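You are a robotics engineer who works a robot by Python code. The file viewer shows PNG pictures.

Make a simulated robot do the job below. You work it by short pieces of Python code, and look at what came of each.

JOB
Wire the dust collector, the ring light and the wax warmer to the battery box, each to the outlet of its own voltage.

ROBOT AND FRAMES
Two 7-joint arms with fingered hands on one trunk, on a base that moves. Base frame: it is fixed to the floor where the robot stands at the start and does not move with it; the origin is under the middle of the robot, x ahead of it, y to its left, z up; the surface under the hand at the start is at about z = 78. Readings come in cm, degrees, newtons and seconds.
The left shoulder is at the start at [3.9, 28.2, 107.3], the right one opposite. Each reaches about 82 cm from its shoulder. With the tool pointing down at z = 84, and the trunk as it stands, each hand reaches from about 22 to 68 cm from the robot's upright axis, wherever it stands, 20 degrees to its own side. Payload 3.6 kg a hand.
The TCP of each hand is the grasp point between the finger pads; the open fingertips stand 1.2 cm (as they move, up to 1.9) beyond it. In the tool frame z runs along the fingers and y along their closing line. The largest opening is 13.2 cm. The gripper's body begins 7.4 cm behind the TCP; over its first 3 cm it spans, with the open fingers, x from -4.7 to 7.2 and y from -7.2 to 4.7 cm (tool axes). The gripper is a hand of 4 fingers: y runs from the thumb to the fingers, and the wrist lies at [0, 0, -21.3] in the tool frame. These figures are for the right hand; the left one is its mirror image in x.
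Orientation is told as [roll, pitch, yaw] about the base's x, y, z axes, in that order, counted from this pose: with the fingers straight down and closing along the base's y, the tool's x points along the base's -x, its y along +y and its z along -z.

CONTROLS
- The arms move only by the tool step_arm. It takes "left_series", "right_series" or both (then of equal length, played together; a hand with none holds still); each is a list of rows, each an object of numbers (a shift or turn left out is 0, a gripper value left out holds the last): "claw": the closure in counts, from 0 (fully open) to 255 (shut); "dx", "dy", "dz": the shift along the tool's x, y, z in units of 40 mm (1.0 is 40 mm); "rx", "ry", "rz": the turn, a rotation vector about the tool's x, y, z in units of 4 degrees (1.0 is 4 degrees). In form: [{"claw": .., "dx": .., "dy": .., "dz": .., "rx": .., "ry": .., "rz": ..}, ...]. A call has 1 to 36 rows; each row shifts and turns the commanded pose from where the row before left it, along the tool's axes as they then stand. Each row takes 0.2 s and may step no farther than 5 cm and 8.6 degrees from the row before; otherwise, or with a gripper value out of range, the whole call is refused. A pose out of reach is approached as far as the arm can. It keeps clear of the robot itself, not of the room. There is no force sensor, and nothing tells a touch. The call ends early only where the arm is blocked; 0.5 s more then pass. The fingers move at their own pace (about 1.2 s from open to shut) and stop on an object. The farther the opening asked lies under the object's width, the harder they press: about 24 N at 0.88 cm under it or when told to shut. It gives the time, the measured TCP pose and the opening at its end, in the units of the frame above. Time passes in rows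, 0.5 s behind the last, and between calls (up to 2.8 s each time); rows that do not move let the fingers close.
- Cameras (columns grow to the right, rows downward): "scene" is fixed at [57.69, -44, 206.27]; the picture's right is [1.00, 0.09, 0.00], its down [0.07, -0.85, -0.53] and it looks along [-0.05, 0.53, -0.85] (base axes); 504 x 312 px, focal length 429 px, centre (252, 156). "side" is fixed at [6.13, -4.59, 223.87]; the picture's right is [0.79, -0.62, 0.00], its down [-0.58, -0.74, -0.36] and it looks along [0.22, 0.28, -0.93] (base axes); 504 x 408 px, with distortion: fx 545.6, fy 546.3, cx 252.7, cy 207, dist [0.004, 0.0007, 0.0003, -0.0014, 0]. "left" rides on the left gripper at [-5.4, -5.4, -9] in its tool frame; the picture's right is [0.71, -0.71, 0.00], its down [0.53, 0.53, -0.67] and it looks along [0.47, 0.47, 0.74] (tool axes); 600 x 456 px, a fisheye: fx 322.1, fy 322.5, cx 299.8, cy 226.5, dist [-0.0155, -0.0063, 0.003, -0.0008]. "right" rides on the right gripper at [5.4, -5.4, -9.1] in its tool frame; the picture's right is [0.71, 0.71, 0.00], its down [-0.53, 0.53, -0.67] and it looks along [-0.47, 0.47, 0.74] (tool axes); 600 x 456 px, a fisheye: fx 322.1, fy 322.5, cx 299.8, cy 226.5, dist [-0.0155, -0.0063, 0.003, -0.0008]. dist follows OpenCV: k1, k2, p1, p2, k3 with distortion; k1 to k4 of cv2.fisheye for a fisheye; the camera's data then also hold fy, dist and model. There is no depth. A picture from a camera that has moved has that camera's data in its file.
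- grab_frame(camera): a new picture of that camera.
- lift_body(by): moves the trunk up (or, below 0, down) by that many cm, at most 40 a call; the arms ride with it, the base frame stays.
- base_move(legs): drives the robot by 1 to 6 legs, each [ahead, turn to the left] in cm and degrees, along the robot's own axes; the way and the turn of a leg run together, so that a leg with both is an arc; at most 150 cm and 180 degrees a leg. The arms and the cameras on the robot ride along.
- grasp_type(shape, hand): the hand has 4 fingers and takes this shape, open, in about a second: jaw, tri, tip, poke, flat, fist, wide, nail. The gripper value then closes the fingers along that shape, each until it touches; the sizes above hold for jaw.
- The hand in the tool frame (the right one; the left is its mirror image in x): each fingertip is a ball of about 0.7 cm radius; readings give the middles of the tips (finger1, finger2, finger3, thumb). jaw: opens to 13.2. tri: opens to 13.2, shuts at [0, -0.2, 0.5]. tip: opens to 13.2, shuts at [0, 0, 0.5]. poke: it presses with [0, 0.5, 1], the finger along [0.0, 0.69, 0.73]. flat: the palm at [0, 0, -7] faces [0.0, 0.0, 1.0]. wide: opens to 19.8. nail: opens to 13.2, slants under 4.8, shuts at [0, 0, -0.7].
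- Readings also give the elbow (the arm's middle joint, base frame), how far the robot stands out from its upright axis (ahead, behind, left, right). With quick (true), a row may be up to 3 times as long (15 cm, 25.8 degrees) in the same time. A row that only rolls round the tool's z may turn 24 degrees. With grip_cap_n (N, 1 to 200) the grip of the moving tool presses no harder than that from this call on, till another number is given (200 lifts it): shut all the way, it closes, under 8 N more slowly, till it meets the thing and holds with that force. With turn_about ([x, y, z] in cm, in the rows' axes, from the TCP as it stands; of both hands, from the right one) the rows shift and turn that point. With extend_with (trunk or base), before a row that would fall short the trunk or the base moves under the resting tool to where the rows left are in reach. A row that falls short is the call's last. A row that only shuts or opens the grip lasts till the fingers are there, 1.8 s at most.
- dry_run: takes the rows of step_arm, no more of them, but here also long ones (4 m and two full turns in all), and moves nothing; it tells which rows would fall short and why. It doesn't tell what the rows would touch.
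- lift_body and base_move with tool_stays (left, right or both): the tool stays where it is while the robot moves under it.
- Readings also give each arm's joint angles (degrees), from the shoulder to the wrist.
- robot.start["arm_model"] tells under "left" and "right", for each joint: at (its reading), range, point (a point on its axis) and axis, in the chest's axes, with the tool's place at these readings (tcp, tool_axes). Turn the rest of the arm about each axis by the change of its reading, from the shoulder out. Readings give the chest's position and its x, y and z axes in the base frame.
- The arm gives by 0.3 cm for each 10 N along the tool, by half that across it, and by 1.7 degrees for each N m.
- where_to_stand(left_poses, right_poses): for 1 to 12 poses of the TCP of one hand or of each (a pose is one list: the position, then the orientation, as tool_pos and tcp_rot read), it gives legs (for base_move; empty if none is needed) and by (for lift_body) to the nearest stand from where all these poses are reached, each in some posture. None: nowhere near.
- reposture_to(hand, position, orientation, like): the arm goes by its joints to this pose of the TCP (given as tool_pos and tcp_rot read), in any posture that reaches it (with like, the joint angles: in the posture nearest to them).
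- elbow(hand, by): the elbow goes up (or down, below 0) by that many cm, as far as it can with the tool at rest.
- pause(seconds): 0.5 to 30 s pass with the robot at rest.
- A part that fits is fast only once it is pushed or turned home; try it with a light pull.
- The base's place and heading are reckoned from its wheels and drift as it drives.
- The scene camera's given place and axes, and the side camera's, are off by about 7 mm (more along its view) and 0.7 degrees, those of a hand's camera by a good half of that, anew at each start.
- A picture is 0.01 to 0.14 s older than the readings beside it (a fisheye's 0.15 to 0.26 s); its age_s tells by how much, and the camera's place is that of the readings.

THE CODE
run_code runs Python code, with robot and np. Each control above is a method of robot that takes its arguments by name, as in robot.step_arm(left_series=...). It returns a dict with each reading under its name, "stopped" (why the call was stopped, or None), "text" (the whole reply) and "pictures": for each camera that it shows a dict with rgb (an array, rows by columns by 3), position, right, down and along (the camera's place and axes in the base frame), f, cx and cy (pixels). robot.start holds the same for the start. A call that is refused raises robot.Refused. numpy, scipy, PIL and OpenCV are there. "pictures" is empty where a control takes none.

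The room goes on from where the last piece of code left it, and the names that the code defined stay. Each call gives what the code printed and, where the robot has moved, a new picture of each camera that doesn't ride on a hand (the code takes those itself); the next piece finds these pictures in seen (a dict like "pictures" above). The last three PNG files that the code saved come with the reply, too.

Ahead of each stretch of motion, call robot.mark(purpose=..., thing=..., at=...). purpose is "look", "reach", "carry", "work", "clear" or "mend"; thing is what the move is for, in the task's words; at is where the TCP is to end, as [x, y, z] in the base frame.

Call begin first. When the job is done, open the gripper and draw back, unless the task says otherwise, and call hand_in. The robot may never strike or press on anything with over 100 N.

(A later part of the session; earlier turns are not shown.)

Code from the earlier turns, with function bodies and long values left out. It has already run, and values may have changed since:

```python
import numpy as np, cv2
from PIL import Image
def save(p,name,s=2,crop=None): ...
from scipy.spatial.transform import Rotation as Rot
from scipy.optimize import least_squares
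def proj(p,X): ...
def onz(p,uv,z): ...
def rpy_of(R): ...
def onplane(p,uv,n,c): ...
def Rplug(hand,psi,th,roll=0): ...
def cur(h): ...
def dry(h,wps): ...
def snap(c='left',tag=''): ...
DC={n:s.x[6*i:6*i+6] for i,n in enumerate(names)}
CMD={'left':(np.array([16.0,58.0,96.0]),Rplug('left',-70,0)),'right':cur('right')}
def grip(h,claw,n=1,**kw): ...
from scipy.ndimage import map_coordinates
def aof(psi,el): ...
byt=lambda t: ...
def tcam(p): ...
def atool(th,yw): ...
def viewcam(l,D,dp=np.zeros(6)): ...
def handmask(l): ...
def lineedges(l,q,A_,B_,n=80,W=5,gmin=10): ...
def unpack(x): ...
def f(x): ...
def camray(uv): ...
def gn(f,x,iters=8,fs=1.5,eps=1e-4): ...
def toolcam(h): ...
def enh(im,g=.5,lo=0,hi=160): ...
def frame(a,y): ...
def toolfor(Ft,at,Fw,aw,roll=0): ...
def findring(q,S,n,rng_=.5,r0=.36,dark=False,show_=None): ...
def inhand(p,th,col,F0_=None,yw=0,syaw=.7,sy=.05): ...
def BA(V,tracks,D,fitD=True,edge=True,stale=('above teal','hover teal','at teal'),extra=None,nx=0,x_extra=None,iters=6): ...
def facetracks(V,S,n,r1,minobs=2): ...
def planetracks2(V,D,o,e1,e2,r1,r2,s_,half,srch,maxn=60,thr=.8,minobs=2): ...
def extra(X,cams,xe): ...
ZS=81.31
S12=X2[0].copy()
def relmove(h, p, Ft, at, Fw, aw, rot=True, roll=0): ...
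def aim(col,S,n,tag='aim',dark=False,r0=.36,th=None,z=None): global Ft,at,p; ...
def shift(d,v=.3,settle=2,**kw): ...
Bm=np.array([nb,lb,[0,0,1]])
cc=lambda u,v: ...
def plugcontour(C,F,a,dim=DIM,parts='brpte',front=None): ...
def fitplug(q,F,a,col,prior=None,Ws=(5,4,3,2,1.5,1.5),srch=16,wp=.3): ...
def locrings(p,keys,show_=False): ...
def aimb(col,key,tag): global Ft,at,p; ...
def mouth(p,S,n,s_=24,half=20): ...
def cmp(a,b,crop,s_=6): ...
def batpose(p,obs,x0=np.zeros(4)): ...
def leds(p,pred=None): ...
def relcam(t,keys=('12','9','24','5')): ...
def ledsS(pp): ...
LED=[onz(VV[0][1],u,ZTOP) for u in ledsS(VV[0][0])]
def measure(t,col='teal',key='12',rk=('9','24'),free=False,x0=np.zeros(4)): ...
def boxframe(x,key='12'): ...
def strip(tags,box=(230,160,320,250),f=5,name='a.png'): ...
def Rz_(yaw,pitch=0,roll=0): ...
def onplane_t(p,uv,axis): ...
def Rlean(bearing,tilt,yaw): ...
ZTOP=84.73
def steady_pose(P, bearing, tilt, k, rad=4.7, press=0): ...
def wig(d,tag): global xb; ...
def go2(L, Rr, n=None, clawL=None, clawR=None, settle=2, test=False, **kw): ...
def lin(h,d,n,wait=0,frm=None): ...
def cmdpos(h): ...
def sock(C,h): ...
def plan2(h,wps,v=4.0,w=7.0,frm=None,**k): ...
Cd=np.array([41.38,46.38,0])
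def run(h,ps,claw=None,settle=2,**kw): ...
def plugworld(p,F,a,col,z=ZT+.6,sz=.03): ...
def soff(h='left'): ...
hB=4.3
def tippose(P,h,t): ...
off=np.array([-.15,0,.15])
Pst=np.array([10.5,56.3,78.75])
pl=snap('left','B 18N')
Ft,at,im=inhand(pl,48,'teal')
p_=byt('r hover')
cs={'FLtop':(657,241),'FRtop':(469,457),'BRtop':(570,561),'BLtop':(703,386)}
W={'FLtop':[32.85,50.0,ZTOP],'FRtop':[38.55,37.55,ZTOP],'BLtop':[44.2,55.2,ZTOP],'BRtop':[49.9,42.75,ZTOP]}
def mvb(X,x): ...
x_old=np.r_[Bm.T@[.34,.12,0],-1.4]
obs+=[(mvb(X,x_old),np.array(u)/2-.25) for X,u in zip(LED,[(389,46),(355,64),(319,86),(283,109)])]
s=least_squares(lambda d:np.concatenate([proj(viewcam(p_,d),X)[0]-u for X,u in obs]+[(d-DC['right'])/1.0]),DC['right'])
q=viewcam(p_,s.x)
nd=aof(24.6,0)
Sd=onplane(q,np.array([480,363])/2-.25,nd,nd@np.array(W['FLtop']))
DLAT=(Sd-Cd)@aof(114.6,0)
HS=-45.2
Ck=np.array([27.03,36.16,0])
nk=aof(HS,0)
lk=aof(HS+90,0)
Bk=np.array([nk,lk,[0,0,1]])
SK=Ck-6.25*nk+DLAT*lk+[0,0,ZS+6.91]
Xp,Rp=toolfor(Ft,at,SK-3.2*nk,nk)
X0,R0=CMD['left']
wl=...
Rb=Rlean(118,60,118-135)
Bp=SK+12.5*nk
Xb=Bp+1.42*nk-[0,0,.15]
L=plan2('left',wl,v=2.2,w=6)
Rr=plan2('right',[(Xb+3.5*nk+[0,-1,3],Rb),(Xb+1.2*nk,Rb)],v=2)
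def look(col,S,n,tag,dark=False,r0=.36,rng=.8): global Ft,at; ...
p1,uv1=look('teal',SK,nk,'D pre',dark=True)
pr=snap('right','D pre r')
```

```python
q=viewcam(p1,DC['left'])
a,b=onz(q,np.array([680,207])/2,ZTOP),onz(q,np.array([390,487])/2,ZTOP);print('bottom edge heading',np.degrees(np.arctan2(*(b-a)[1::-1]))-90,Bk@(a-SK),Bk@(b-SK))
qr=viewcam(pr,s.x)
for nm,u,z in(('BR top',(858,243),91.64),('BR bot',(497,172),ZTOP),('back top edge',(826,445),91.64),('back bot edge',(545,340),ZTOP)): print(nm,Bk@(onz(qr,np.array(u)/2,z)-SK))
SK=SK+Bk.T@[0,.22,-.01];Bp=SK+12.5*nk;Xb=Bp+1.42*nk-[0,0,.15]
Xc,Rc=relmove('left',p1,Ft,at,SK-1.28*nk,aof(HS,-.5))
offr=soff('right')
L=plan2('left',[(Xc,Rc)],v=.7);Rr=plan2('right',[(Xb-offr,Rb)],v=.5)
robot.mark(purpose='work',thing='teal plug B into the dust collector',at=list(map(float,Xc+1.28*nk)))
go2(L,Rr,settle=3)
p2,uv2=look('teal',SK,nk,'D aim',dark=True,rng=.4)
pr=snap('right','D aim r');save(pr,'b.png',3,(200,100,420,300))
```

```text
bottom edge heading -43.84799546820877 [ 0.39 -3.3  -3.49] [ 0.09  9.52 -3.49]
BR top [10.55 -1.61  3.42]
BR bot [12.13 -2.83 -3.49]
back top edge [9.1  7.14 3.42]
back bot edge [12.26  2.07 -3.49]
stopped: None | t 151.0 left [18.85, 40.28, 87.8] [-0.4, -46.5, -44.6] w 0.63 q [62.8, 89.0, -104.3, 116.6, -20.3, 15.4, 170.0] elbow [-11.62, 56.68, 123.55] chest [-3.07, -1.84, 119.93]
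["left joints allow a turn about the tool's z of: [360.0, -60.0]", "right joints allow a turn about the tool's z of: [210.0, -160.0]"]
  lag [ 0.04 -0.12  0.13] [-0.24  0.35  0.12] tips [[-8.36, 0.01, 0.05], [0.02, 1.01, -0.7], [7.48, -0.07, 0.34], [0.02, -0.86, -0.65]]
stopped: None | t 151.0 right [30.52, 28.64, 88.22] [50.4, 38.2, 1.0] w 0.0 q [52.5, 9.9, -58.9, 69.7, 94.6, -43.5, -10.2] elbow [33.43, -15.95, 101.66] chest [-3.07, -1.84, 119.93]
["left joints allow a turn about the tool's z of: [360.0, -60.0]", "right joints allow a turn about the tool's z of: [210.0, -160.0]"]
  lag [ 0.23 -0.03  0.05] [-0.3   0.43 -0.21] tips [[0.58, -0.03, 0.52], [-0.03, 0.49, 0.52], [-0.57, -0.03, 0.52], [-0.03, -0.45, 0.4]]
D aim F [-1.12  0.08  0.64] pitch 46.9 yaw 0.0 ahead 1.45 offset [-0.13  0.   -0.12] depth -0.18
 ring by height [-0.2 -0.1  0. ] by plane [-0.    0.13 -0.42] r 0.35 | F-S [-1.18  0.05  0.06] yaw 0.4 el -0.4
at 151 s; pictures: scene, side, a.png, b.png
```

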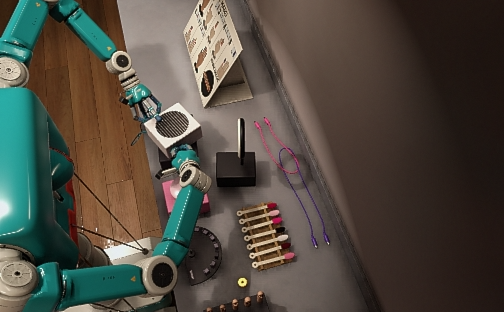

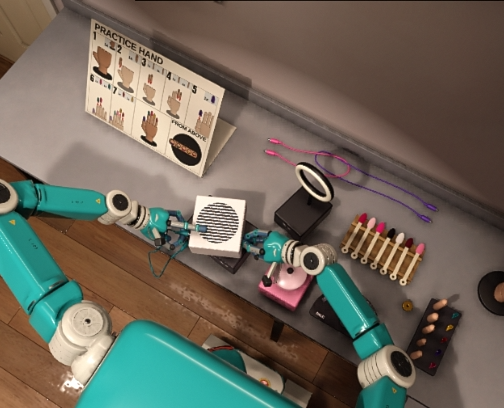

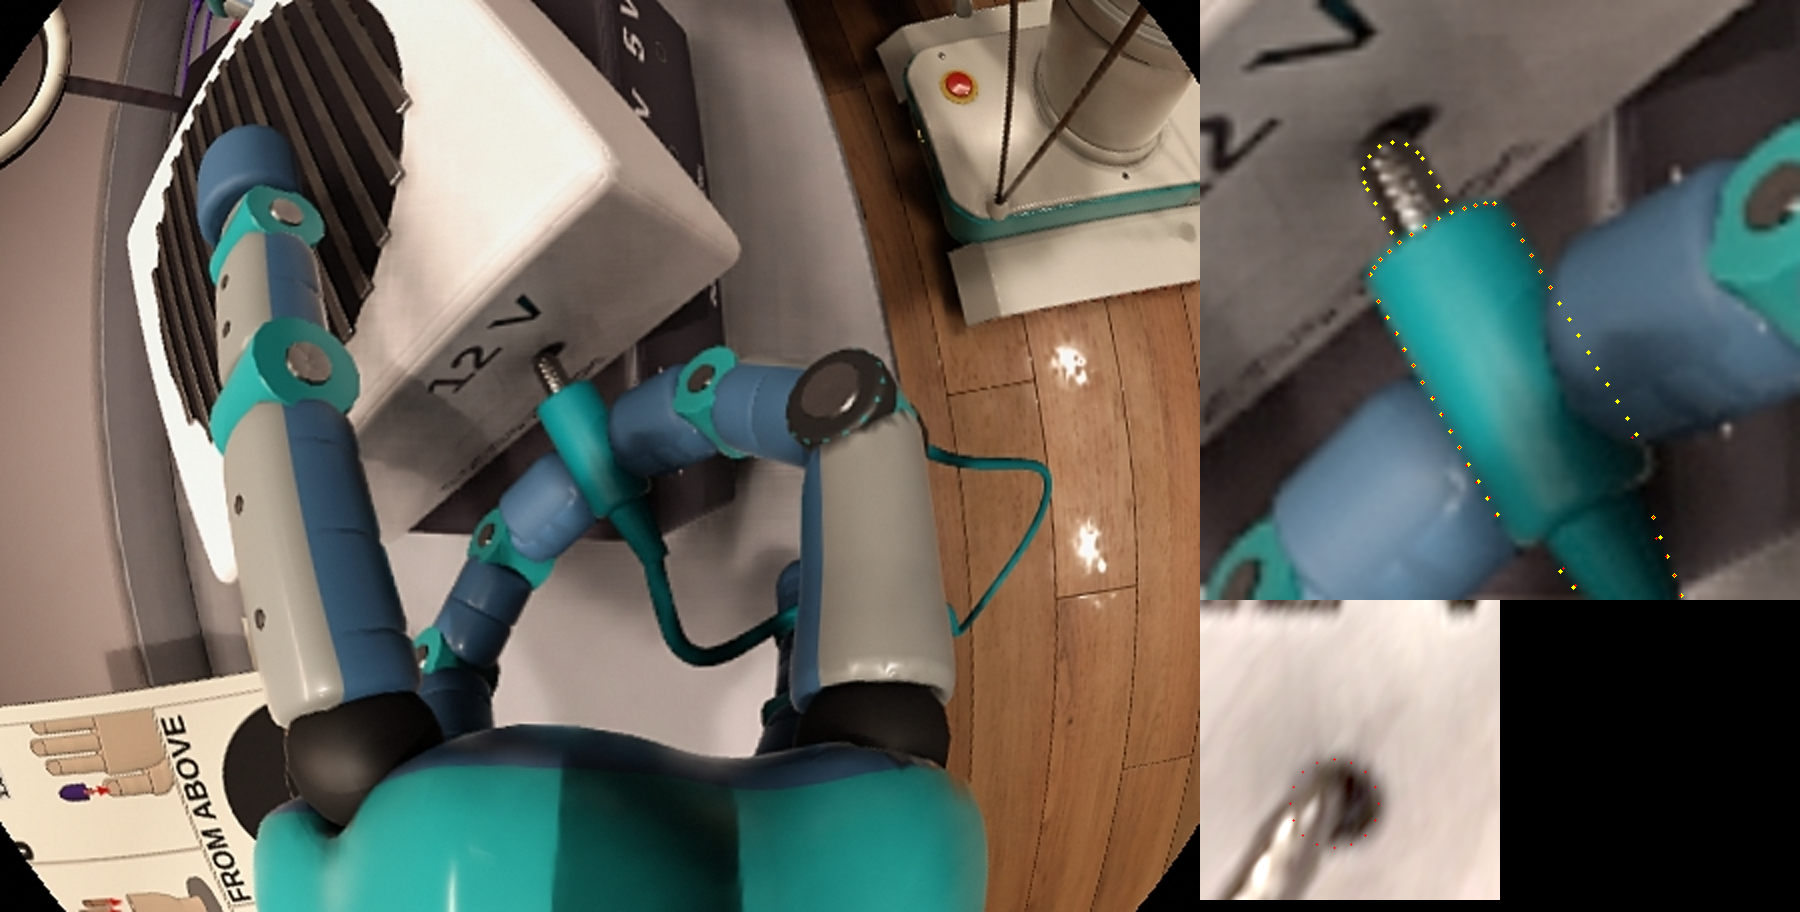

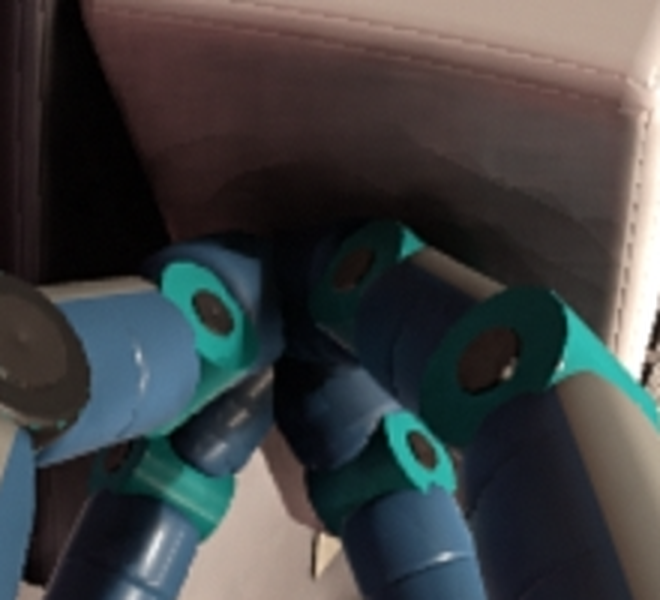

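```python
from scipy.ndimage import gaussian_filter
def gray(p,sg=.6): return gaussian_filter(np.log(cv2.cvtColor(p['rgb'],cv2.COLOR_RGB2GRAY).astype(np.float32)+15),sg)
def track(pref,S,n,p,x0=(0,0,0,0),patches=(((-2.1,2.1),(.8,2.9)),),syaw=.7,sz=.07,extra=None):
    # pose of a box (shift in its frame at the socket, yaw) in picture p against picture pref
    l=np.cross([0,0,1],n);B=np.array([n,l,[0,0,1]]);qr=viewcam(pref,DC['left']);q=viewcam(p,DC['left']);P=[];G=[]
    for (a0,a1),(b0,b1) in patches:
        g=np.stack(np.meshgrid(np.arange(a0,a1,.06),np.arange(b0,b1,.08)),-1).reshape(-1,2);P.append(np.c_[np.zeros(len(g)),g])
    if extra is not None: P+=extra
    def samp(img,q_,X): u=proj(q_,X);return map_coordinates(img,[u[:,1],u[:,0]],order=1,mode='nearest')
    nz=lambda v:(v-v.mean())/v.std()
    x=np.array(x0,float)
    for sg in (2.5,1.3,.7):
        I0,I1=gray(pref,sg),gray(p,sg);T=[nz(samp(I0,qr,S+X@B)) for X in P]
        def f(x):
            Rz=Rot.from_euler('z',x[3],degrees=True).as_matrix()
            return np.concatenate([(nz(samp(I1,q,S+(X@Rz.T+x[:3])@B))-t)*8/np.sqrt(len(t)) for X,t in zip(P,T)]+[[x[2]/sz*.3,(x[3]-x0[3])/syaw*.3]])
        s_=least_squares(f,x,diff_step=None,x_scale=[.1,.1,.1,1],jac='3-point');x=s_.x
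    return x,np.sqrt(2*s_.cost)/8/np.sqrt(len(P))
def rel(p,S,n,x,Ft,at):
    l=np.cross([0,0,1],n);B=np.array([n,l,[0,0,1]]);S2=S+x[:3]@B;n2=Rot.from_euler('z',x[3],degrees=True).apply(n);B2=np.array([n2,np.cross([0,0,1],n2),[0,0,1]])
    tp,tR=p['pose'];F=B2@(tp+tR@Ft-S2);a=B2@tR@at;print(p['tag'],'box',x,'F',F,'tip',F+a*.96,'yaw %.1f el %.1f'%tuple(np.degrees(np.arcsin(a[1:]))),'tcp',B2@(tp-S2));return S2,B2,F,a
Ft=np.array([-1.18,.01,.55]);at=atool(46.8,0)
for pa in ((((-2.1,2.1),(.8,2.9)),),(((-2.1,2.1),(.8,2.9)),((-2.6,-.6),(-3.3,-1.5)))):
    x,e=track(p1,SK,nk,p2,x0=(-.2,-.1,0,0),patches=pa);print(e);S2,B2,F,a=rel(p2,SK,nk,x,Ft,at)
q=viewcam(p2,DC['left']);im=cv2.resize(enh(p2['rgb'][160:220,245:305],.7,0,220),None,fx=12,fy=12,interpolation=cv2.INTER_CUBIC)
for t in np.linspace(0,6.28,24):
    u=proj(q,S2+B2.T@[0,.32*np.cos(t),.32*np.sin(t)])[0];cv2.circle(im,(int((u[0]-245+.5)*12),int((u[1]-160+.5)*12)),2,(255,0,0),-1)
Image.fromarray(im).save('a.png')
a,b=onz(q,np.array([730,268])/2,ZTOP),onz(q,np.array([415,527])/2,ZTOP);print('bottom edge heading',np.degrees(np.arctan2(*(b-a)[1::-1]))-90)
```

```text
0.49146311363033013
D aim box [-0.23 -0.15 -0.03 -0.47] F [-0.98  0.12  0.19] tip [-0.02  0.14  0.19] yaw 0.8 el -0.3 tcp [-2.19  0.09 -0.28]
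0.5499540060581727
D aim box [-0.02  0.08 -0.38  1.53] F [-1.19 -0.07  0.55] tip [-0.23 -0.09  0.54] yaw -1.1 el -0.3 tcp [-2.4  -0.06  0.07]
bottom edge heading -45.00564395344313
at 151 s; pictures: a.png
```

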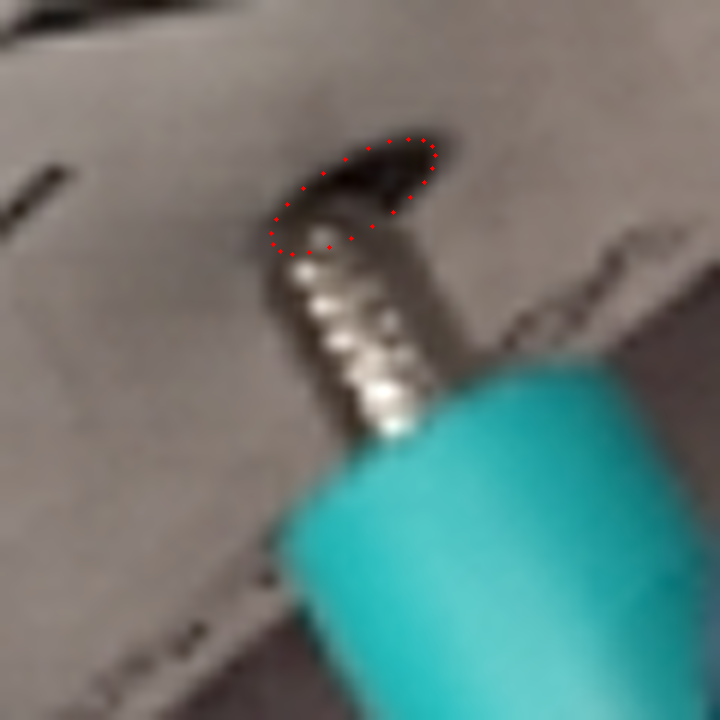

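```python
x,e=track(p1,SK,nk,p2,x0=(-.2,-.1,0,0));S2,B2,F,a=rel(p2,SK,nk,x,Ft,at);xk=x
X0,R0=CMD['left'];R1=Rot.from_euler('z',-.4,degrees=True).as_matrix()@R0
X1=X0+B2.T@[-.05,-.14,-.1]
run('left',[(X1,R1),(X1+B2[0]*.2,R1),(X1+B2[0]*.4,R1),(X1+B2[0]*.6,R1)],settle=3)
def chk(tag,col,pref,S,n,x0,**k):
    p=snap('left',tag);x,e=track(pref,S,n,p,x0=x0,**k);q=viewcam(p,DC['left']);tp,tR=p['pose']
    l=np.cross([0,0,1],n);S2=S+x[:3]@np.array([n,l,[0,0,1]]);n2=Rot.from_euler('z',x[3],degrees=True).apply(n);B2=np.array([n2,np.cross([0,0,1],n2),[0,0,1]])
    F_,a_,E,_=fitplug(q,tp+tR@Ft,tR@at,col,lambda F,a:list((B2@(F-a*((F-S2)@n2)/(a@n2)-S2))[1:]/.03)+[((tR.T@(F-a*1.5-tp))[1])/.04],wp=0)
    v=(S2-q['position']);v/=np.linalg.norm(v);w_=np.cross(v,n2);w_/=np.linalg.norm(w_)
    print(tag,'box',x,'e %.2f'%e,'F',B2@(F_-S2),'yaw,el',np.degrees(B2@a_)[1:],'img angle %.1f'%np.degrees(a_@w_),'| tcp',B2@(tp-S2),'cmd',B2@(CMD['left'][0]-S2),'| Ft',tR.T@(F_-tp),'rigid F',B2@(tp+tR@Ft-S2))
    return x,S2,B2
xk,S2,B2=chk('D in1','teal',p1,SK,nk,xk);print(cur('right')[0]);strip(['D aim','D in1'],(220,150,360,290))
```

```text
D aim box [-0.23 -0.15 -0.03 -0.47] F [-0.98  0.12  0.19] tip [-0.02  0.14  0.19] yaw 0.8 el -0.3 tcp [-2.19  0.09 -0.28]
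stopped: None | t 152.5 left [19.12, 39.85, 87.69] [-0.4, -46.4, -45.0] w 0.59 q [67.6, 87.8, -109.8, 116.7, -14.5, 14.4, 164.7] elbow [-10.57, 56.65, 123.58] chest [-3.14, -1.76, 119.73]
["left joints allow a turn about the tool's z of: [360.0, -60.0]"]
  lag [ 0.03 -0.05  0.12] [-0.16  0.42  0.12] tips [[-8.36, 0.01, 0.05], [0.02, 1.01, -0.7], [7.48, -0.07, 0.34], [0.02, -0.86, -0.65]]
D in1 box [-0.08 -0.05  0.03  0.03] e 0.36 F [-0.8  -0.03  0.  ] yaw,el [2.15 0.23] img angle -2.0 | tcp [-1.9  -0.13 -0.57] cmd [-1.92 -0.09 -0.67] | Ft [-1.18  0.1   0.4 ] rigid F [-0.69 -0.12 -0.1 ]
[30.57 28.69 88.01]
at 153 s; pictures: scene, side, a.png
```

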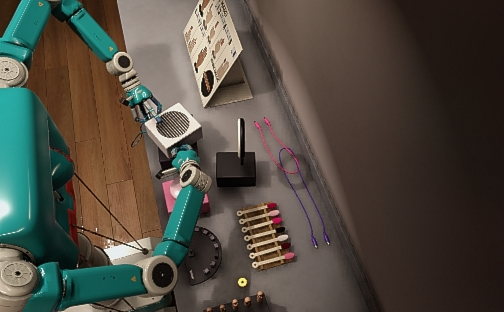

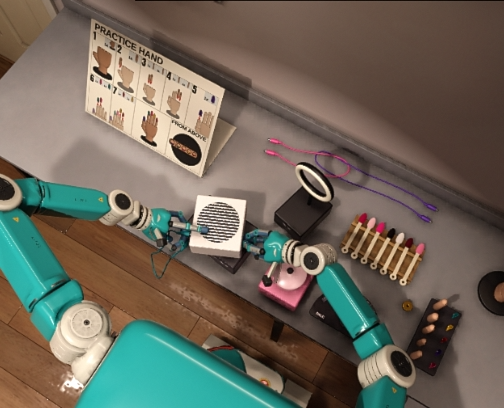

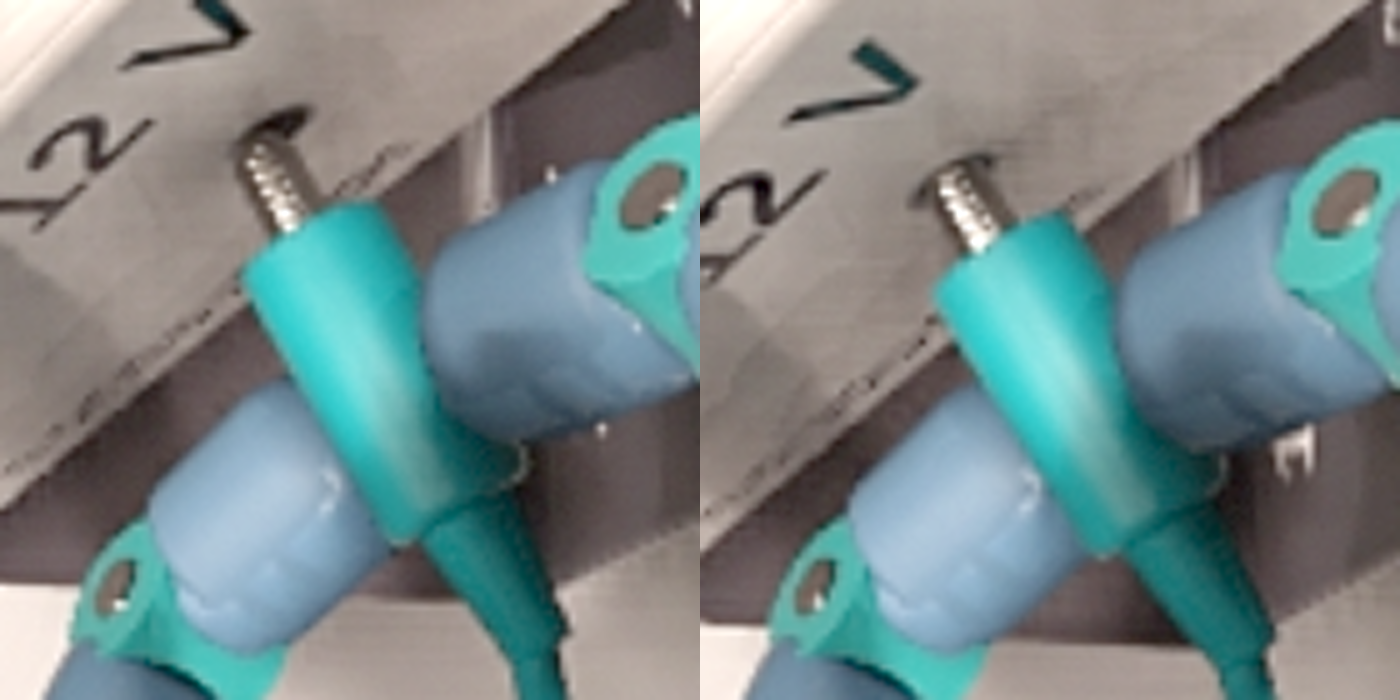

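```python
L=lin('left',B2.T@[.2,.08,.03],1);L+=lin('left',B2.T@[.7,0,.04],4,frm=L[-1])
Rr=lin('right',B2.T@[-.4,0,-.04],4,wait=1)
go2(L,Rr,settle=3)
xk,S2,B2=chk('D in2','teal',p1,SK,nk,xk);strip(['D in1','D in2'],(220,150,360,290))
```

```text
stopped: None | t 154.2 left [19.41, 39.76, 87.67] [-0.4, -46.2, -44.7] w 0.76 q [71.6, 86.5, -114.8, 116.6, -7.0, 13.4, 158.3] elbow [-9.4, 56.53, 124.61] chest [-3.13, -1.81, 119.85]
["left joints allow a turn about the tool's z of: [360.0, -70.0]", "right joints allow a turn about the tool's z of: [210.0, -160.0]"]
  lag [-0.37  0.44  0.03] [-0.02  0.57  0.42] tips [[-8.36, 0.01, 0.05], [-0.02, 0.95, -0.85], [7.48, -0.07, 0.34], [0.04, -0.86, -0.97]]
stopped: None | t 154.2 right [30.6, 28.7, 87.98] [50.1, 38.1, 0.4] w 0.0 q [52.5, 10.1, -59.0, 69.8, 94.2, -43.3, -9.8] elbow [33.5, -15.87, 101.59] chest [-3.13, -1.81, 119.85]
["left joints allow a turn about the tool's z of: [360.0, -70.0]", "right joints allow a turn about the tool's z of: [210.0, -160.0]"]
  lag [ 0.59 -0.26 -0.15] [-0.53  0.33 -0.62] tips [[0.58, -0.03, 0.52], [-0.03, 0.49, 0.52], [-0.57, -0.03, 0.52], [0.08, -0.54, 0.46]]
D in2 box [0.05 0.24 0.21 0.84] e 0.38 F [-0.82 -0.06 -0.05] yaw,el [1.41 3.06] img angle -2.8 | tcp [-1.72 -0.27 -0.69] cmd [-1.16 -0.29 -0.78] | Ft [-1.09  0.22  0.2 ] rigid F [-0.51 -0.27 -0.22]
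at 154 s; pictures: scene, side, a.png
```

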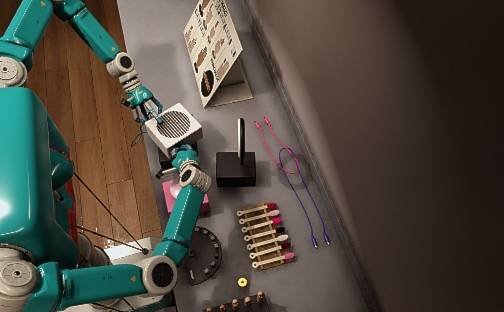

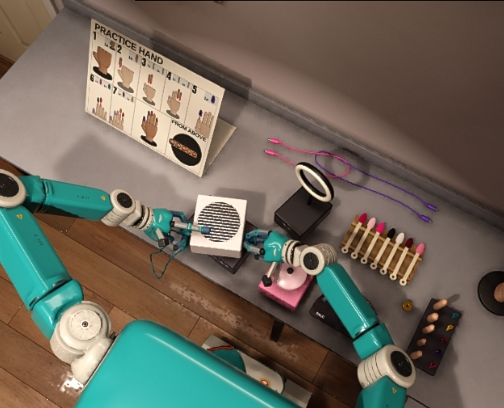

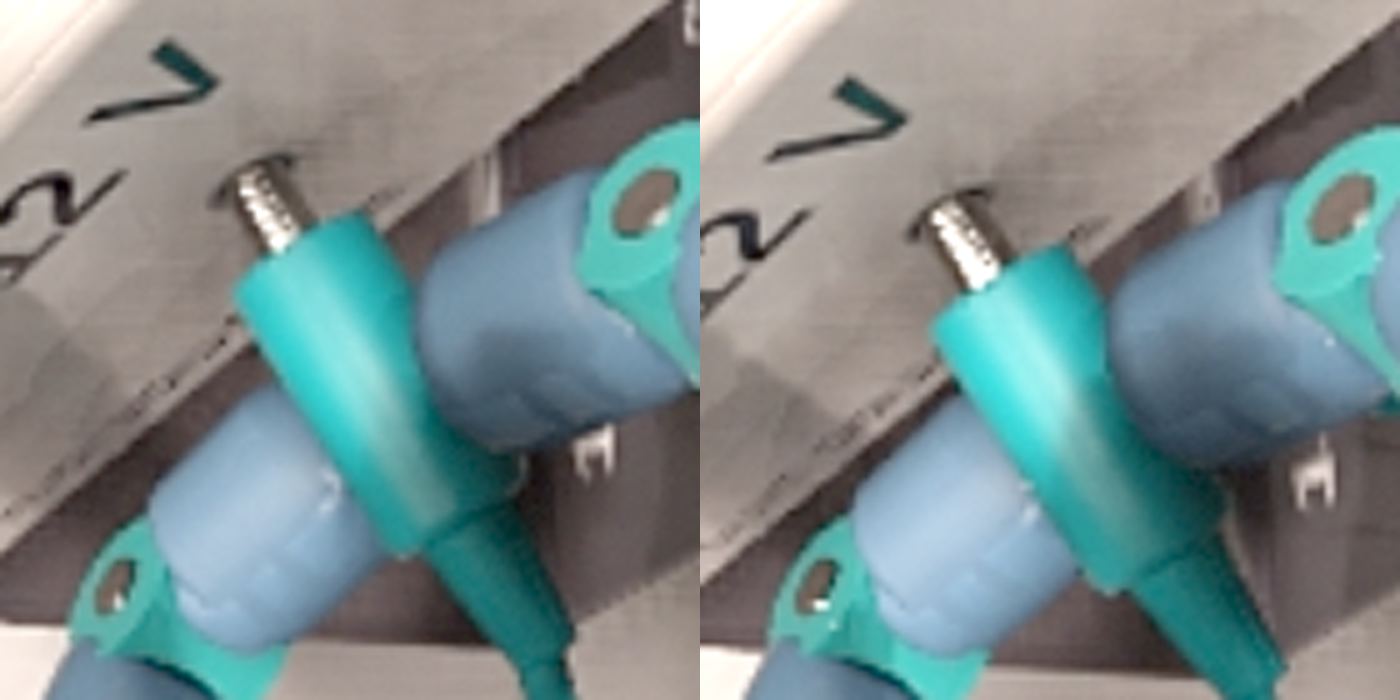

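```python
L=lin('left',B2.T@[-.5,.08,.08],2);Rr=lin('right',B2.T@[.35,0,.04],2)
go2(L,Rr,settle=3)
xk,S2,B2=chk('D un','teal',p1,SK,nk,xk);strip(['D in1','D in2','D un'],(245,160,305,220),f=10)
```

```text
stopped: None | t 155.3 left [19.28, 39.83, 87.81] [-0.4, -46.4, -44.9] w 0.7 q [74.1, 86.4, -117.7, 116.6, -2.6, 13.7, 154.2] elbow [-9.62, 56.26, 124.38] chest [-3.17, -1.88, 119.9]
["left joints allow a turn about the tool's z of: [360.0, -60.0]", "right joints allow a turn about the tool's z of: [210.0, -160.0]"]
  lag [-0.2   0.1   0.09] [-0.17  0.42  0.22] tips [[-8.36, 0.01, 0.05], [-0.02, 0.95, -0.85], [7.48, -0.07, 0.34], [0.0, -0.9, -0.77]]
stopped: None | t 155.3 right [30.6, 28.69, 87.98] [50.0, 38.0, 0.6] w 0.0 q [52.6, 10.1, -59.0, 69.8, 94.4, -43.5, -9.8] elbow [33.5, -15.87, 101.59] chest [-3.17, -1.88, 119.9]
["left joints allow a turn about the tool's z of: [360.0, -60.0]", "right joints allow a turn about the tool's z of: [210.0, -160.0]"]
  lag [ 0.34 -0.02 -0.19] [-0.61  0.23 -0.36] tips [[0.58, -0.03, 0.52], [-0.03, 0.49, 0.52], [-0.57, -0.03, 0.52], [0.08, -0.54, 0.46]]
D un box [0.07 0.22 0.15 0.99] e 0.35 F [-0.82 -0.06  0.02] yaw,el [ 1.69 -1.74] img angle -0.6 | tcp [-1.81 -0.26 -0.54] cmd [-1.67 -0.19 -0.65] | Ft [-1.09  0.21  0.33] rigid F [-0.6  -0.27 -0.07]
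at 155 s; pictures: scene, side, a.png
```

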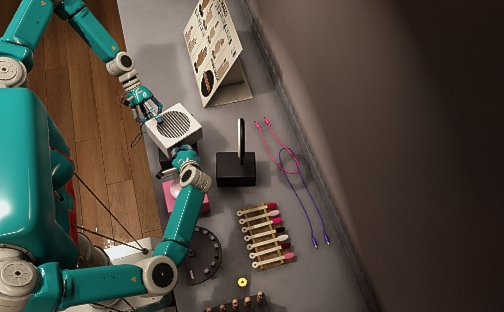

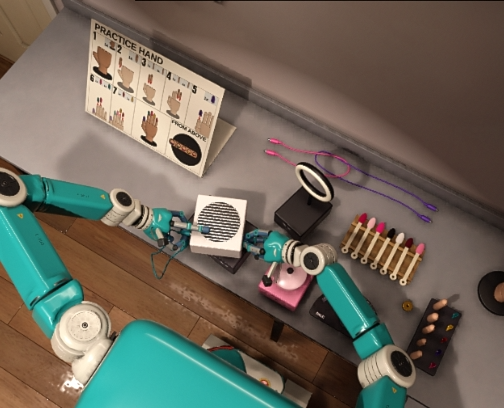

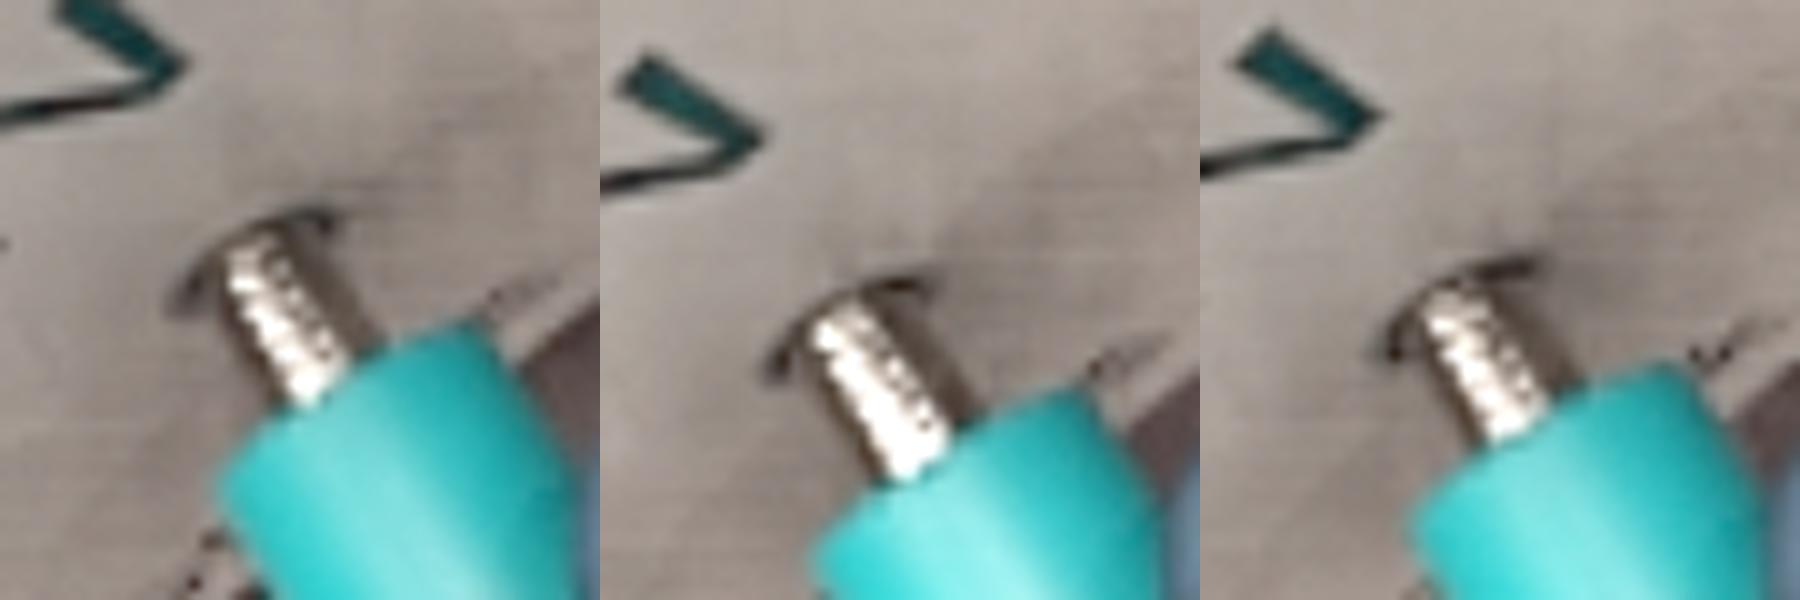

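```python
def patch(o,e1,e2,r1,r2,st=.07):
    g=np.stack(np.meshgrid(np.arange(*r1,st),np.arange(*r2,st)),-1).reshape(-1,2);return np.array(o)+g[:,:1]*np.array(e1)+g[:,1:]*np.array(e2)
def track6(pref,S,n,p,P,x0=np.zeros(6),sg_=(2.5,1.3,.7),pri=(9,9,.1,.5,.5,3),dbg=None):
    l=np.cross([0,0,1],n);B=np.array([n,l,[0,0,1]]);qr=viewcam(pref,DC['left']);q=viewcam(p,DC['left'])
    def samp(img,q_,X): u=proj(q_,X);return map_coordinates(img,[u[:,1],u[:,0]],order=1,mode='nearest')
    nz=lambda v:(v-v.mean())/v.std();x=np.array(x0,float)
    W=lambda X,x:S+(Rot.from_rotvec(x[3:],degrees=True).apply(X)+x[:3])@B
    for sg in sg_:
        I0,I1=gray(pref,sg),gray(p,sg);T=[nz(samp(I0,qr,S+X@B)) for X in P]
        f=lambda x:np.concatenate([(nz(samp(I1,q,W(X,x)))-t)*8/np.sqrt(len(t)) for X,t in zip(P,T)]+[x/np.array(pri)*.3])
        s_=least_squares(f,x,x_scale=[.1,.1,.1,1,1,1],jac='3-point');x=s_.x
    es=[np.std(nz(samp(I1,q,W(X,x)))-t) for X,t in zip(P,T)]
    if dbg:
        im=cv2.resize(p['rgb'],None,fx=2,fy=2)
        for X in P:
            for u in proj(q,W(X[::37],x)): cv2.circle(im,(int(u[0]*2+.5),int(u[1]*2+.5)),1,(255,0,0),-1)
        Image.fromarray(im).save(dbg)
    Rb_=B.T@Rot.from_rotvec(x[3:],degrees=True).as_matrix()
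    return x,np.round(es,2),S+x[:3]@B,Rb_.T
ex,ey,ez=np.eye(3)
q1=viewcam(p1,DC['left'])
for nm,u,z in (('FR top',(527,92),91.64),('FR bot',(688,197),ZTOP),('bar end1',(366,62),91.9),('bar end2',(358,120),91.9),('bar end3',(341,175),91.9)): print(nm,Bk@(onz(q1,np.array(u)/2,z)-SK))
PD=[patch([0,0,0],ey,ez,(-2.1,2.1),(.8,2.9)),patch([0,0,3.6],ex,ey,(1.5,5.5),(-2.8,-1.2)),patch([0,0,0],ey,ez,(-4.6,-2.8),(2.2,4.2)),patch([0,0,0],ey,ez,(-4.8,-2.6),(-4.3,-2.6))]
x6=np.array([-.2,-.1,0,0,0,-.5]);RES={}
for t in ('D aim','D in1','D in2','D un'):
    p_=byt(t);x6,es,S2,B2=track6(p1,SK,nk,p_,PD,x6,dbg='a.png');tp,tR=p_['pose'];RES[t]=(S2,B2)
    print(t,x6,es,'tcp',B2@(tp-S2),'rigid F',B2@(tp+tR@Ft-S2),'yaw,el',np.degrees(B2@tR@at)[1:])
```

```text
FR top [-0.25 -4.03  3.43]
FR bot [ 0.46 -3.83 -3.48]
bar end1 [ 3.61 -1.97  3.69]
bar end2 [ 2.5  -1.24  3.69]
bar end3 [ 1.83 -0.36  3.69]
D aim [-0.1  -0.09 -0.14 -0.17 -1.66 -0.21] [0.48 0.15 0.23 0.63] tcp [-2.32  0.04 -0.1 ] rigid F [-1.09  0.06  0.34] yaw,el [ 0.59 -2.01]
D in1 [-0.04 -0.03 -0.02 -0.12 -0.34  0.3 ] [0.36 0.13 0.21 0.61] tcp [-1.95 -0.14 -0.52] rigid F [-0.73 -0.14 -0.05] yaw,el [-0.32 -0.78]
D in2 [-0.03  0.14  0.32 -0.69  0.92  0.44] [0.34 0.14 0.22 0.59] tcp [-1.62 -0.17 -0.83] rigid F [-0.41 -0.17 -0.34] yaw,el [-0.27  0.28]
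D un [-0.03  0.11  0.28 -0.71  0.81  0.41] [0.33 0.13 0.22 0.58] tcp [-1.71 -0.16 -0.69] rigid F [-0.5  -0.16 -0.2 ] yaw,el [-0.36  0.34]
at 155 s; pictures: a.png
```

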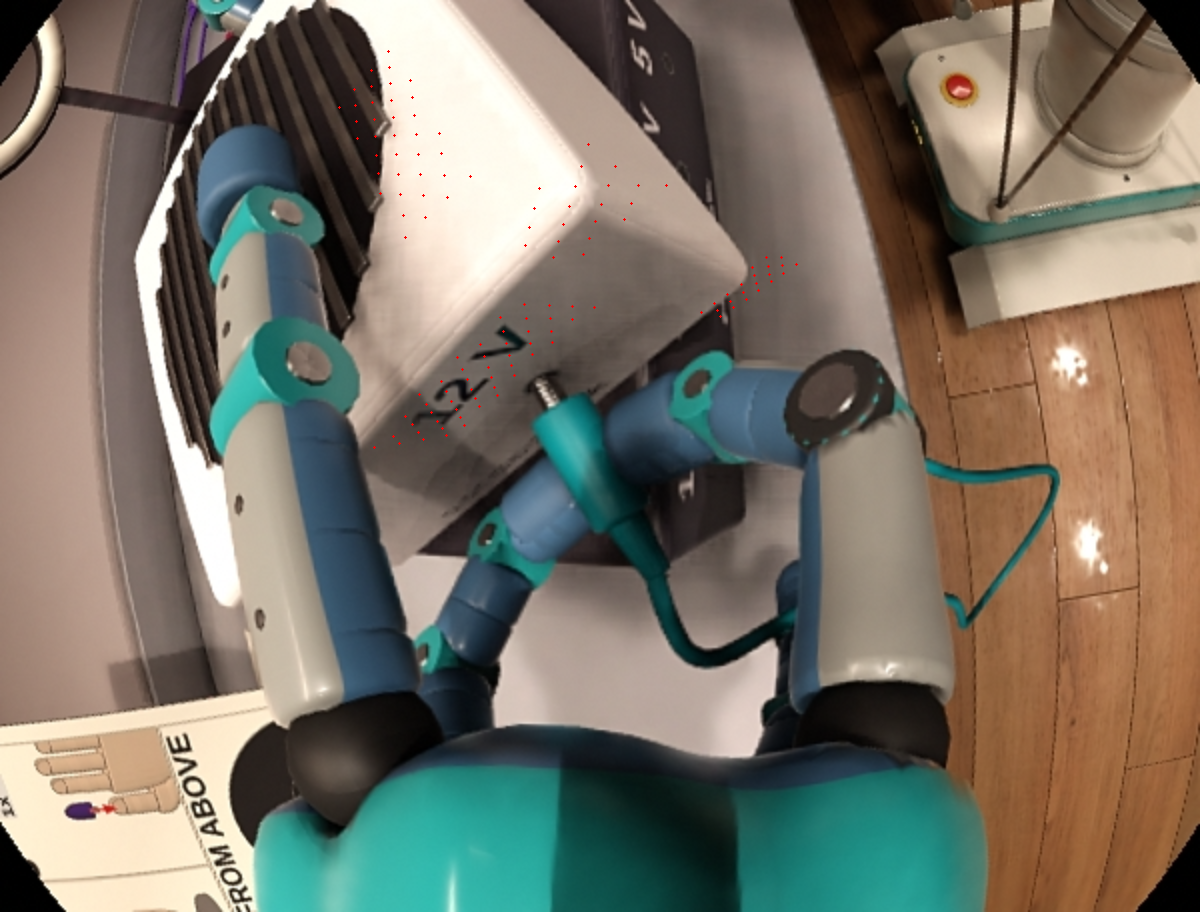

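```python
S2,B2=SK+Bk.T@[-.03,.1,0],np.array([aof(-44.7,0),aof(45.3,0),[0,0,1]])
Rt=Rlean(108,38,108-135);Pt=S2+B2.T@[7.8,1.2,0];Pt[2]=91.64+.15+1.34
X0,R0=CMD['right']
wr=[(X0+B2.T@[.6,0,.3],R0),(X0+B2.T@[.9,0,4.5],Rlean(113,50,113-135)),(Pt+B2.T@[1,0,1.8],Rt),(Pt+[0,0,.4],Rt)]
Rr=plan2('right',wr,v=1.8,w=6);Rr+=lin('right',[0,0,-1.25],3,frm=Rr[-1])
L=lin('left',B2.T@[-1.3,.05,-.05],3)
go2(L,Rr,test=True)
robot.mark(purpose='mend',thing='dust collector (hold it down) and teal plug B (aim anew)',at=list(map(float,Pt)))
go2(L,Rr,settle=4)
p3,uv3=look('teal',S2,B2[0],'D pre2',dark=True,rng=.5)
pr=snap('right','D top r');save(pr,'b.png',2)
```

```text
every row is in reach
left fingertips at the last pose, as now bent (base frame): [[22.7, 36.4, 93.8], [18.9, 41.6, 88.4], [15.2, 44.0, 82.2], [17.6, 40.4, 88.4]]
right fingertips at the last pose, as now bent (base frame): [[26.6, 34.5, 92.1], [27.2, 34.7, 92.1], [27.5, 34.1, 91.6], [26.7, 34.0, 91.7]]
stopped: None | t 159.2 left [18.57, 40.55, 87.94] [-0.2, -46.4, -45.1] w 0.53 q [73.3, 87.7, -117.4, 115.6, -2.7, 15.8, 153.2] elbow [-9.87, 56.55, 124.65] chest [-3.13, -2.01, 119.84]
["left joints allow a turn about the tool's z of: [360.0, -60.0]", "right joints allow a turn about the tool's z of: [140.0, -210.0]"]
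  lag [-0.02 -0.13  0.27] [-0.07  0.33  0.16] tips [[-8.19, -0.04, 0.18], [-0.04, 1.02, -0.54], [7.48, -0.07, 0.34], [-0.11, -0.89, -0.76]]
stopped: None | t 159.2 right [27.08, 34.02, 93.43] [29.3, 26.3, -20.5] w 0.0 q [75.0, 1.6, -69.7, 68.7, 74.7, -51.2, 36.9] elbow [34.29, -7.14, 111.52] chest [-3.13, -2.01, 119.84]
["left joints allow a turn about the tool's z of: [360.0, -60.0]", "right joints allow a turn about the tool's z of: [140.0, -210.0]"]
  lag [ 0.04 -0.03  1.15] [ 0.49  0.34 -0.43] tips [[0.54, 0.0, 0.6], [-0.03, 0.49, 0.52], [-0.5, -0.02, 0.36], [-0.04, -0.47, 0.34]]
D pre2 F [-1.28  0.07  0.4 ] pitch 40.6 yaw 0.0 ahead 1.42 offset [-0.2   0.   -0.23] depth -0.30
 ring by height [-0.13 -0.03  0.  ] by plane [-0.    0.11 -0.25] r 0.31 | F-S [-1.62 -0.1   0.39] yaw -0.6 el 5.8
at 159 s; pictures: scene, side, a.png, b.png
```

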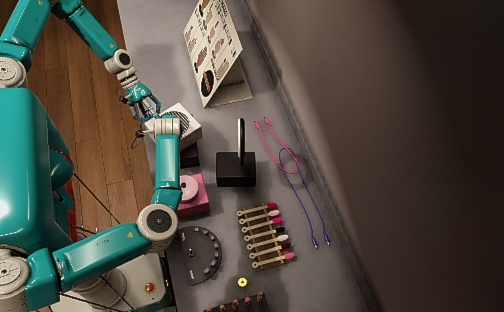

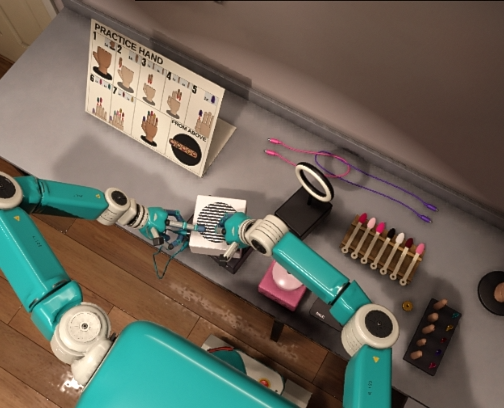

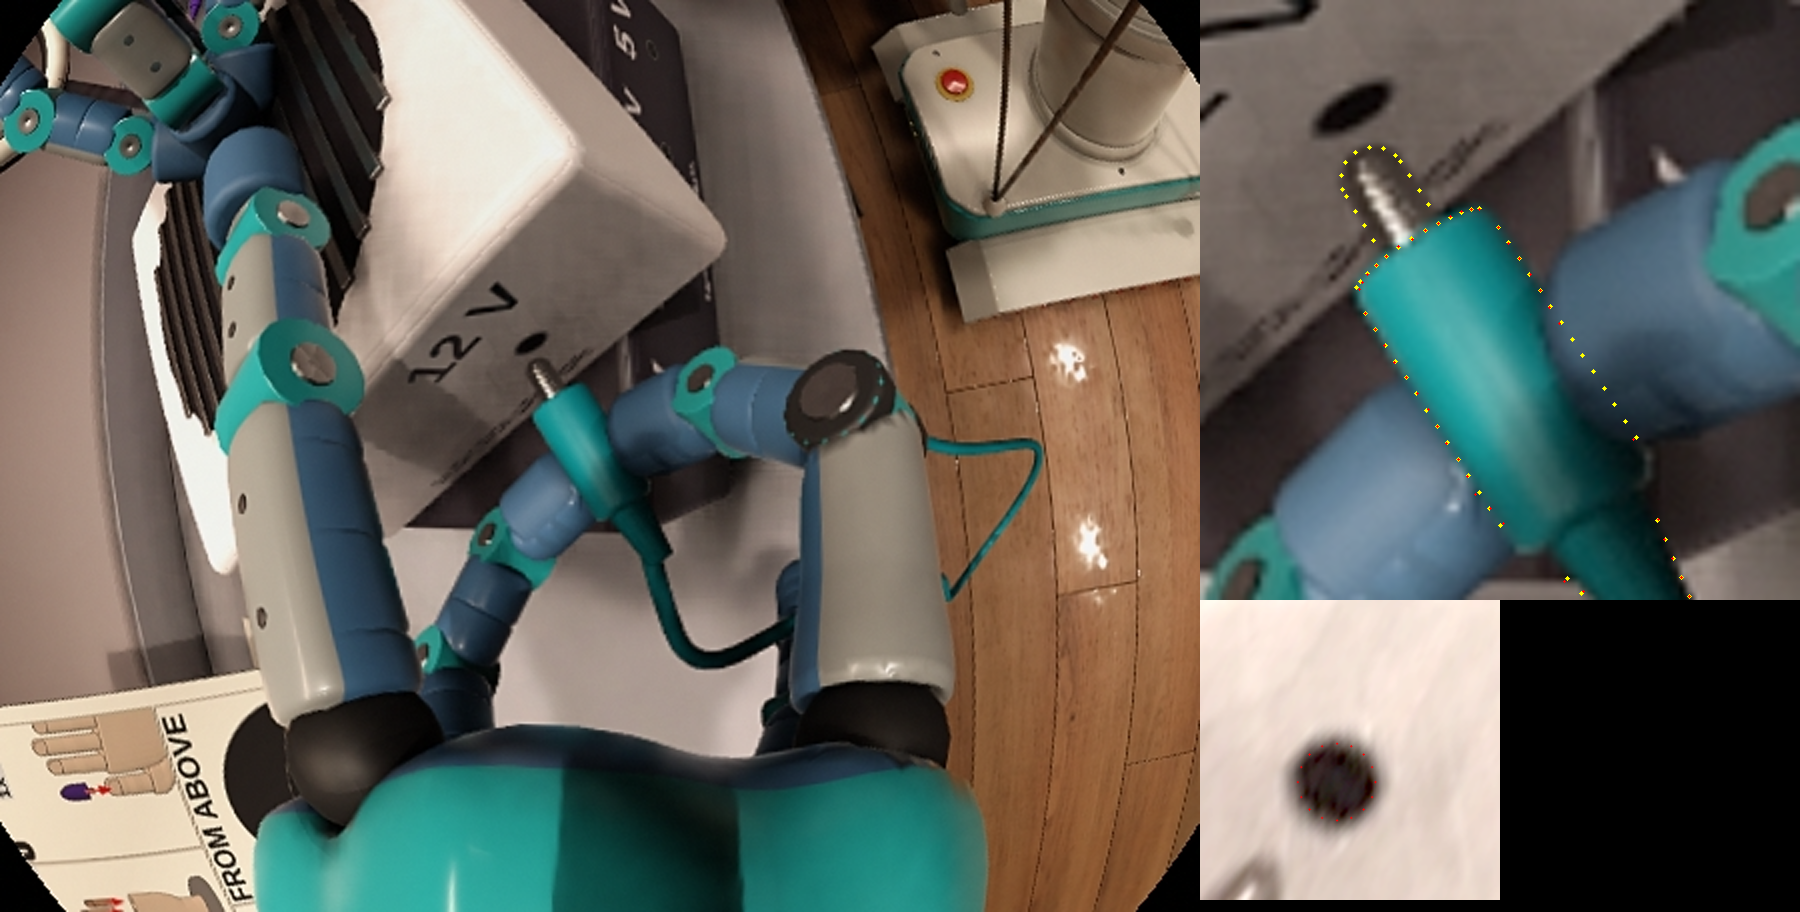

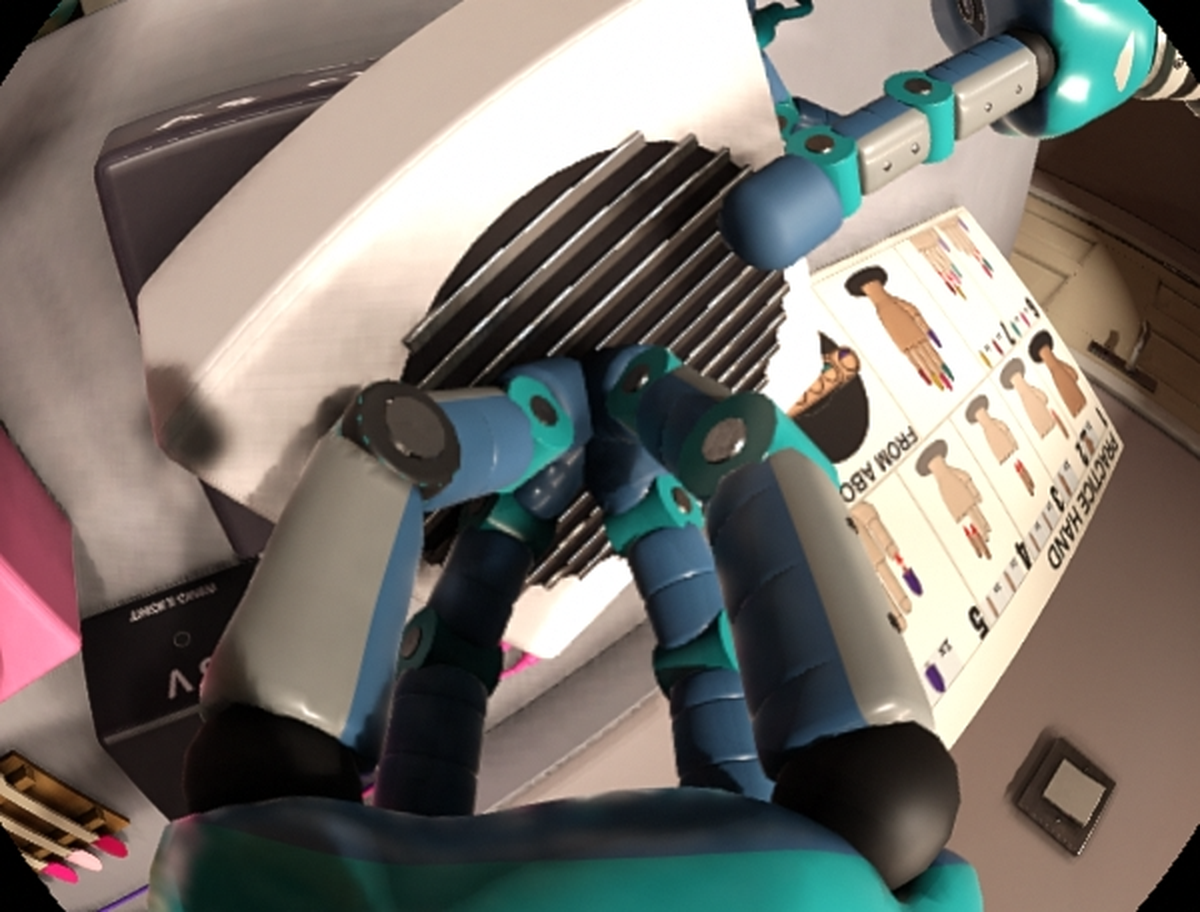

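```python
for pri in ((9,9,.07,.1,.1,3),(9,9,1,.1,.1,3)):
    x6,es,S3,B3=track6(p1,SK,nk,p3,PD[:3],np.array([-.1,.05,0,0,0,.4]),pri=pri);tp,tR=p3['pose']
    print(x6,es,'tcp',B3@(tp-S3))
q=viewcam(p3,DC['left'])
a,b=onz(q,np.array([716,260])/2,ZTOP),onz(q,np.array([410,524])/2,ZTOP);print('bottom edge heading',np.degrees(np.arctan2(*(b-a)[1::-1]))-90)
# plug with free depth (apparent size) and free yaw
qt=tcam(p3)
for pr_ in (None,lambda F,a:[np.degrees(a[1])/.3]*3):
    F_,a_,E,_=fitplug(qt,Ft,at,'teal',pr_);c=F_-1.65*a_;print('free fit F',F_,'pitch %.1f yaw %.1f'%(np.degrees(np.arctan2(a_[2],-a_[0])),np.degrees(np.arcsin(a_[1]))),'axis at pinch',c)
for t in ('B pivot','B 18N','D pre','D aim','D pre2'):
    p_=byt(t);F_,a_,E,_=fitplug(tcam(p_),Ft,at,'teal',lambda F,a:[np.degrees(a[1])/.3]*3);print(t,F_,'pitch %.1f'%np.degrees(np.arctan2(a_[2],-a_[0])),p_['tips'][1],p_['tips'][3])
```

```text
[-0.2   0.04  0.08 -0.04  0.04  0.18] [0.35 0.09 0.18] tcp [-2.63 -0.11 -0.35]
[-0.21  0.03  0.1  -0.05  0.04  0.14] [0.35 0.08 0.18] tcp [-2.62 -0.11 -0.36]
bottom edge heading -44.70604241306984
free fit F [-1.24  0.12  0.48] pitch 41.2 yaw 0.4 axis at pinch [ 0.    0.1  -0.61]
free fit F [-1.25  0.11  0.46] pitch 40.4 yaw 0.0 axis at pinch [ 0.01  0.11 -0.61]
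B pivot [-1.02  0.18  0.76] pitch 43.1 [-0.02  0.9  -0.72] [ 0.03 -0.95 -0.81]
B 18N [-0.97  0.14  0.78] pitch 49.2 [-0.02  0.9  -0.72] [-0.02 -1.01 -0.83]
D pre [-1.08  0.16  0.77] pitch 46.3 [ 0.02  1.01 -0.7 ] [ 0.01 -0.99 -0.69]
D aim [-1.09  0.11  0.69] pitch 46.8 [ 0.02  1.01 -0.7 ] [ 0.02 -0.86 -0.65]
D pre2 [-1.25  0.11  0.46] pitch 40.4 [-0.04  1.02 -0.54] [-0.11 -0.89 -0.76]
at 159 s; pictures: none, as the robot has not moved
```

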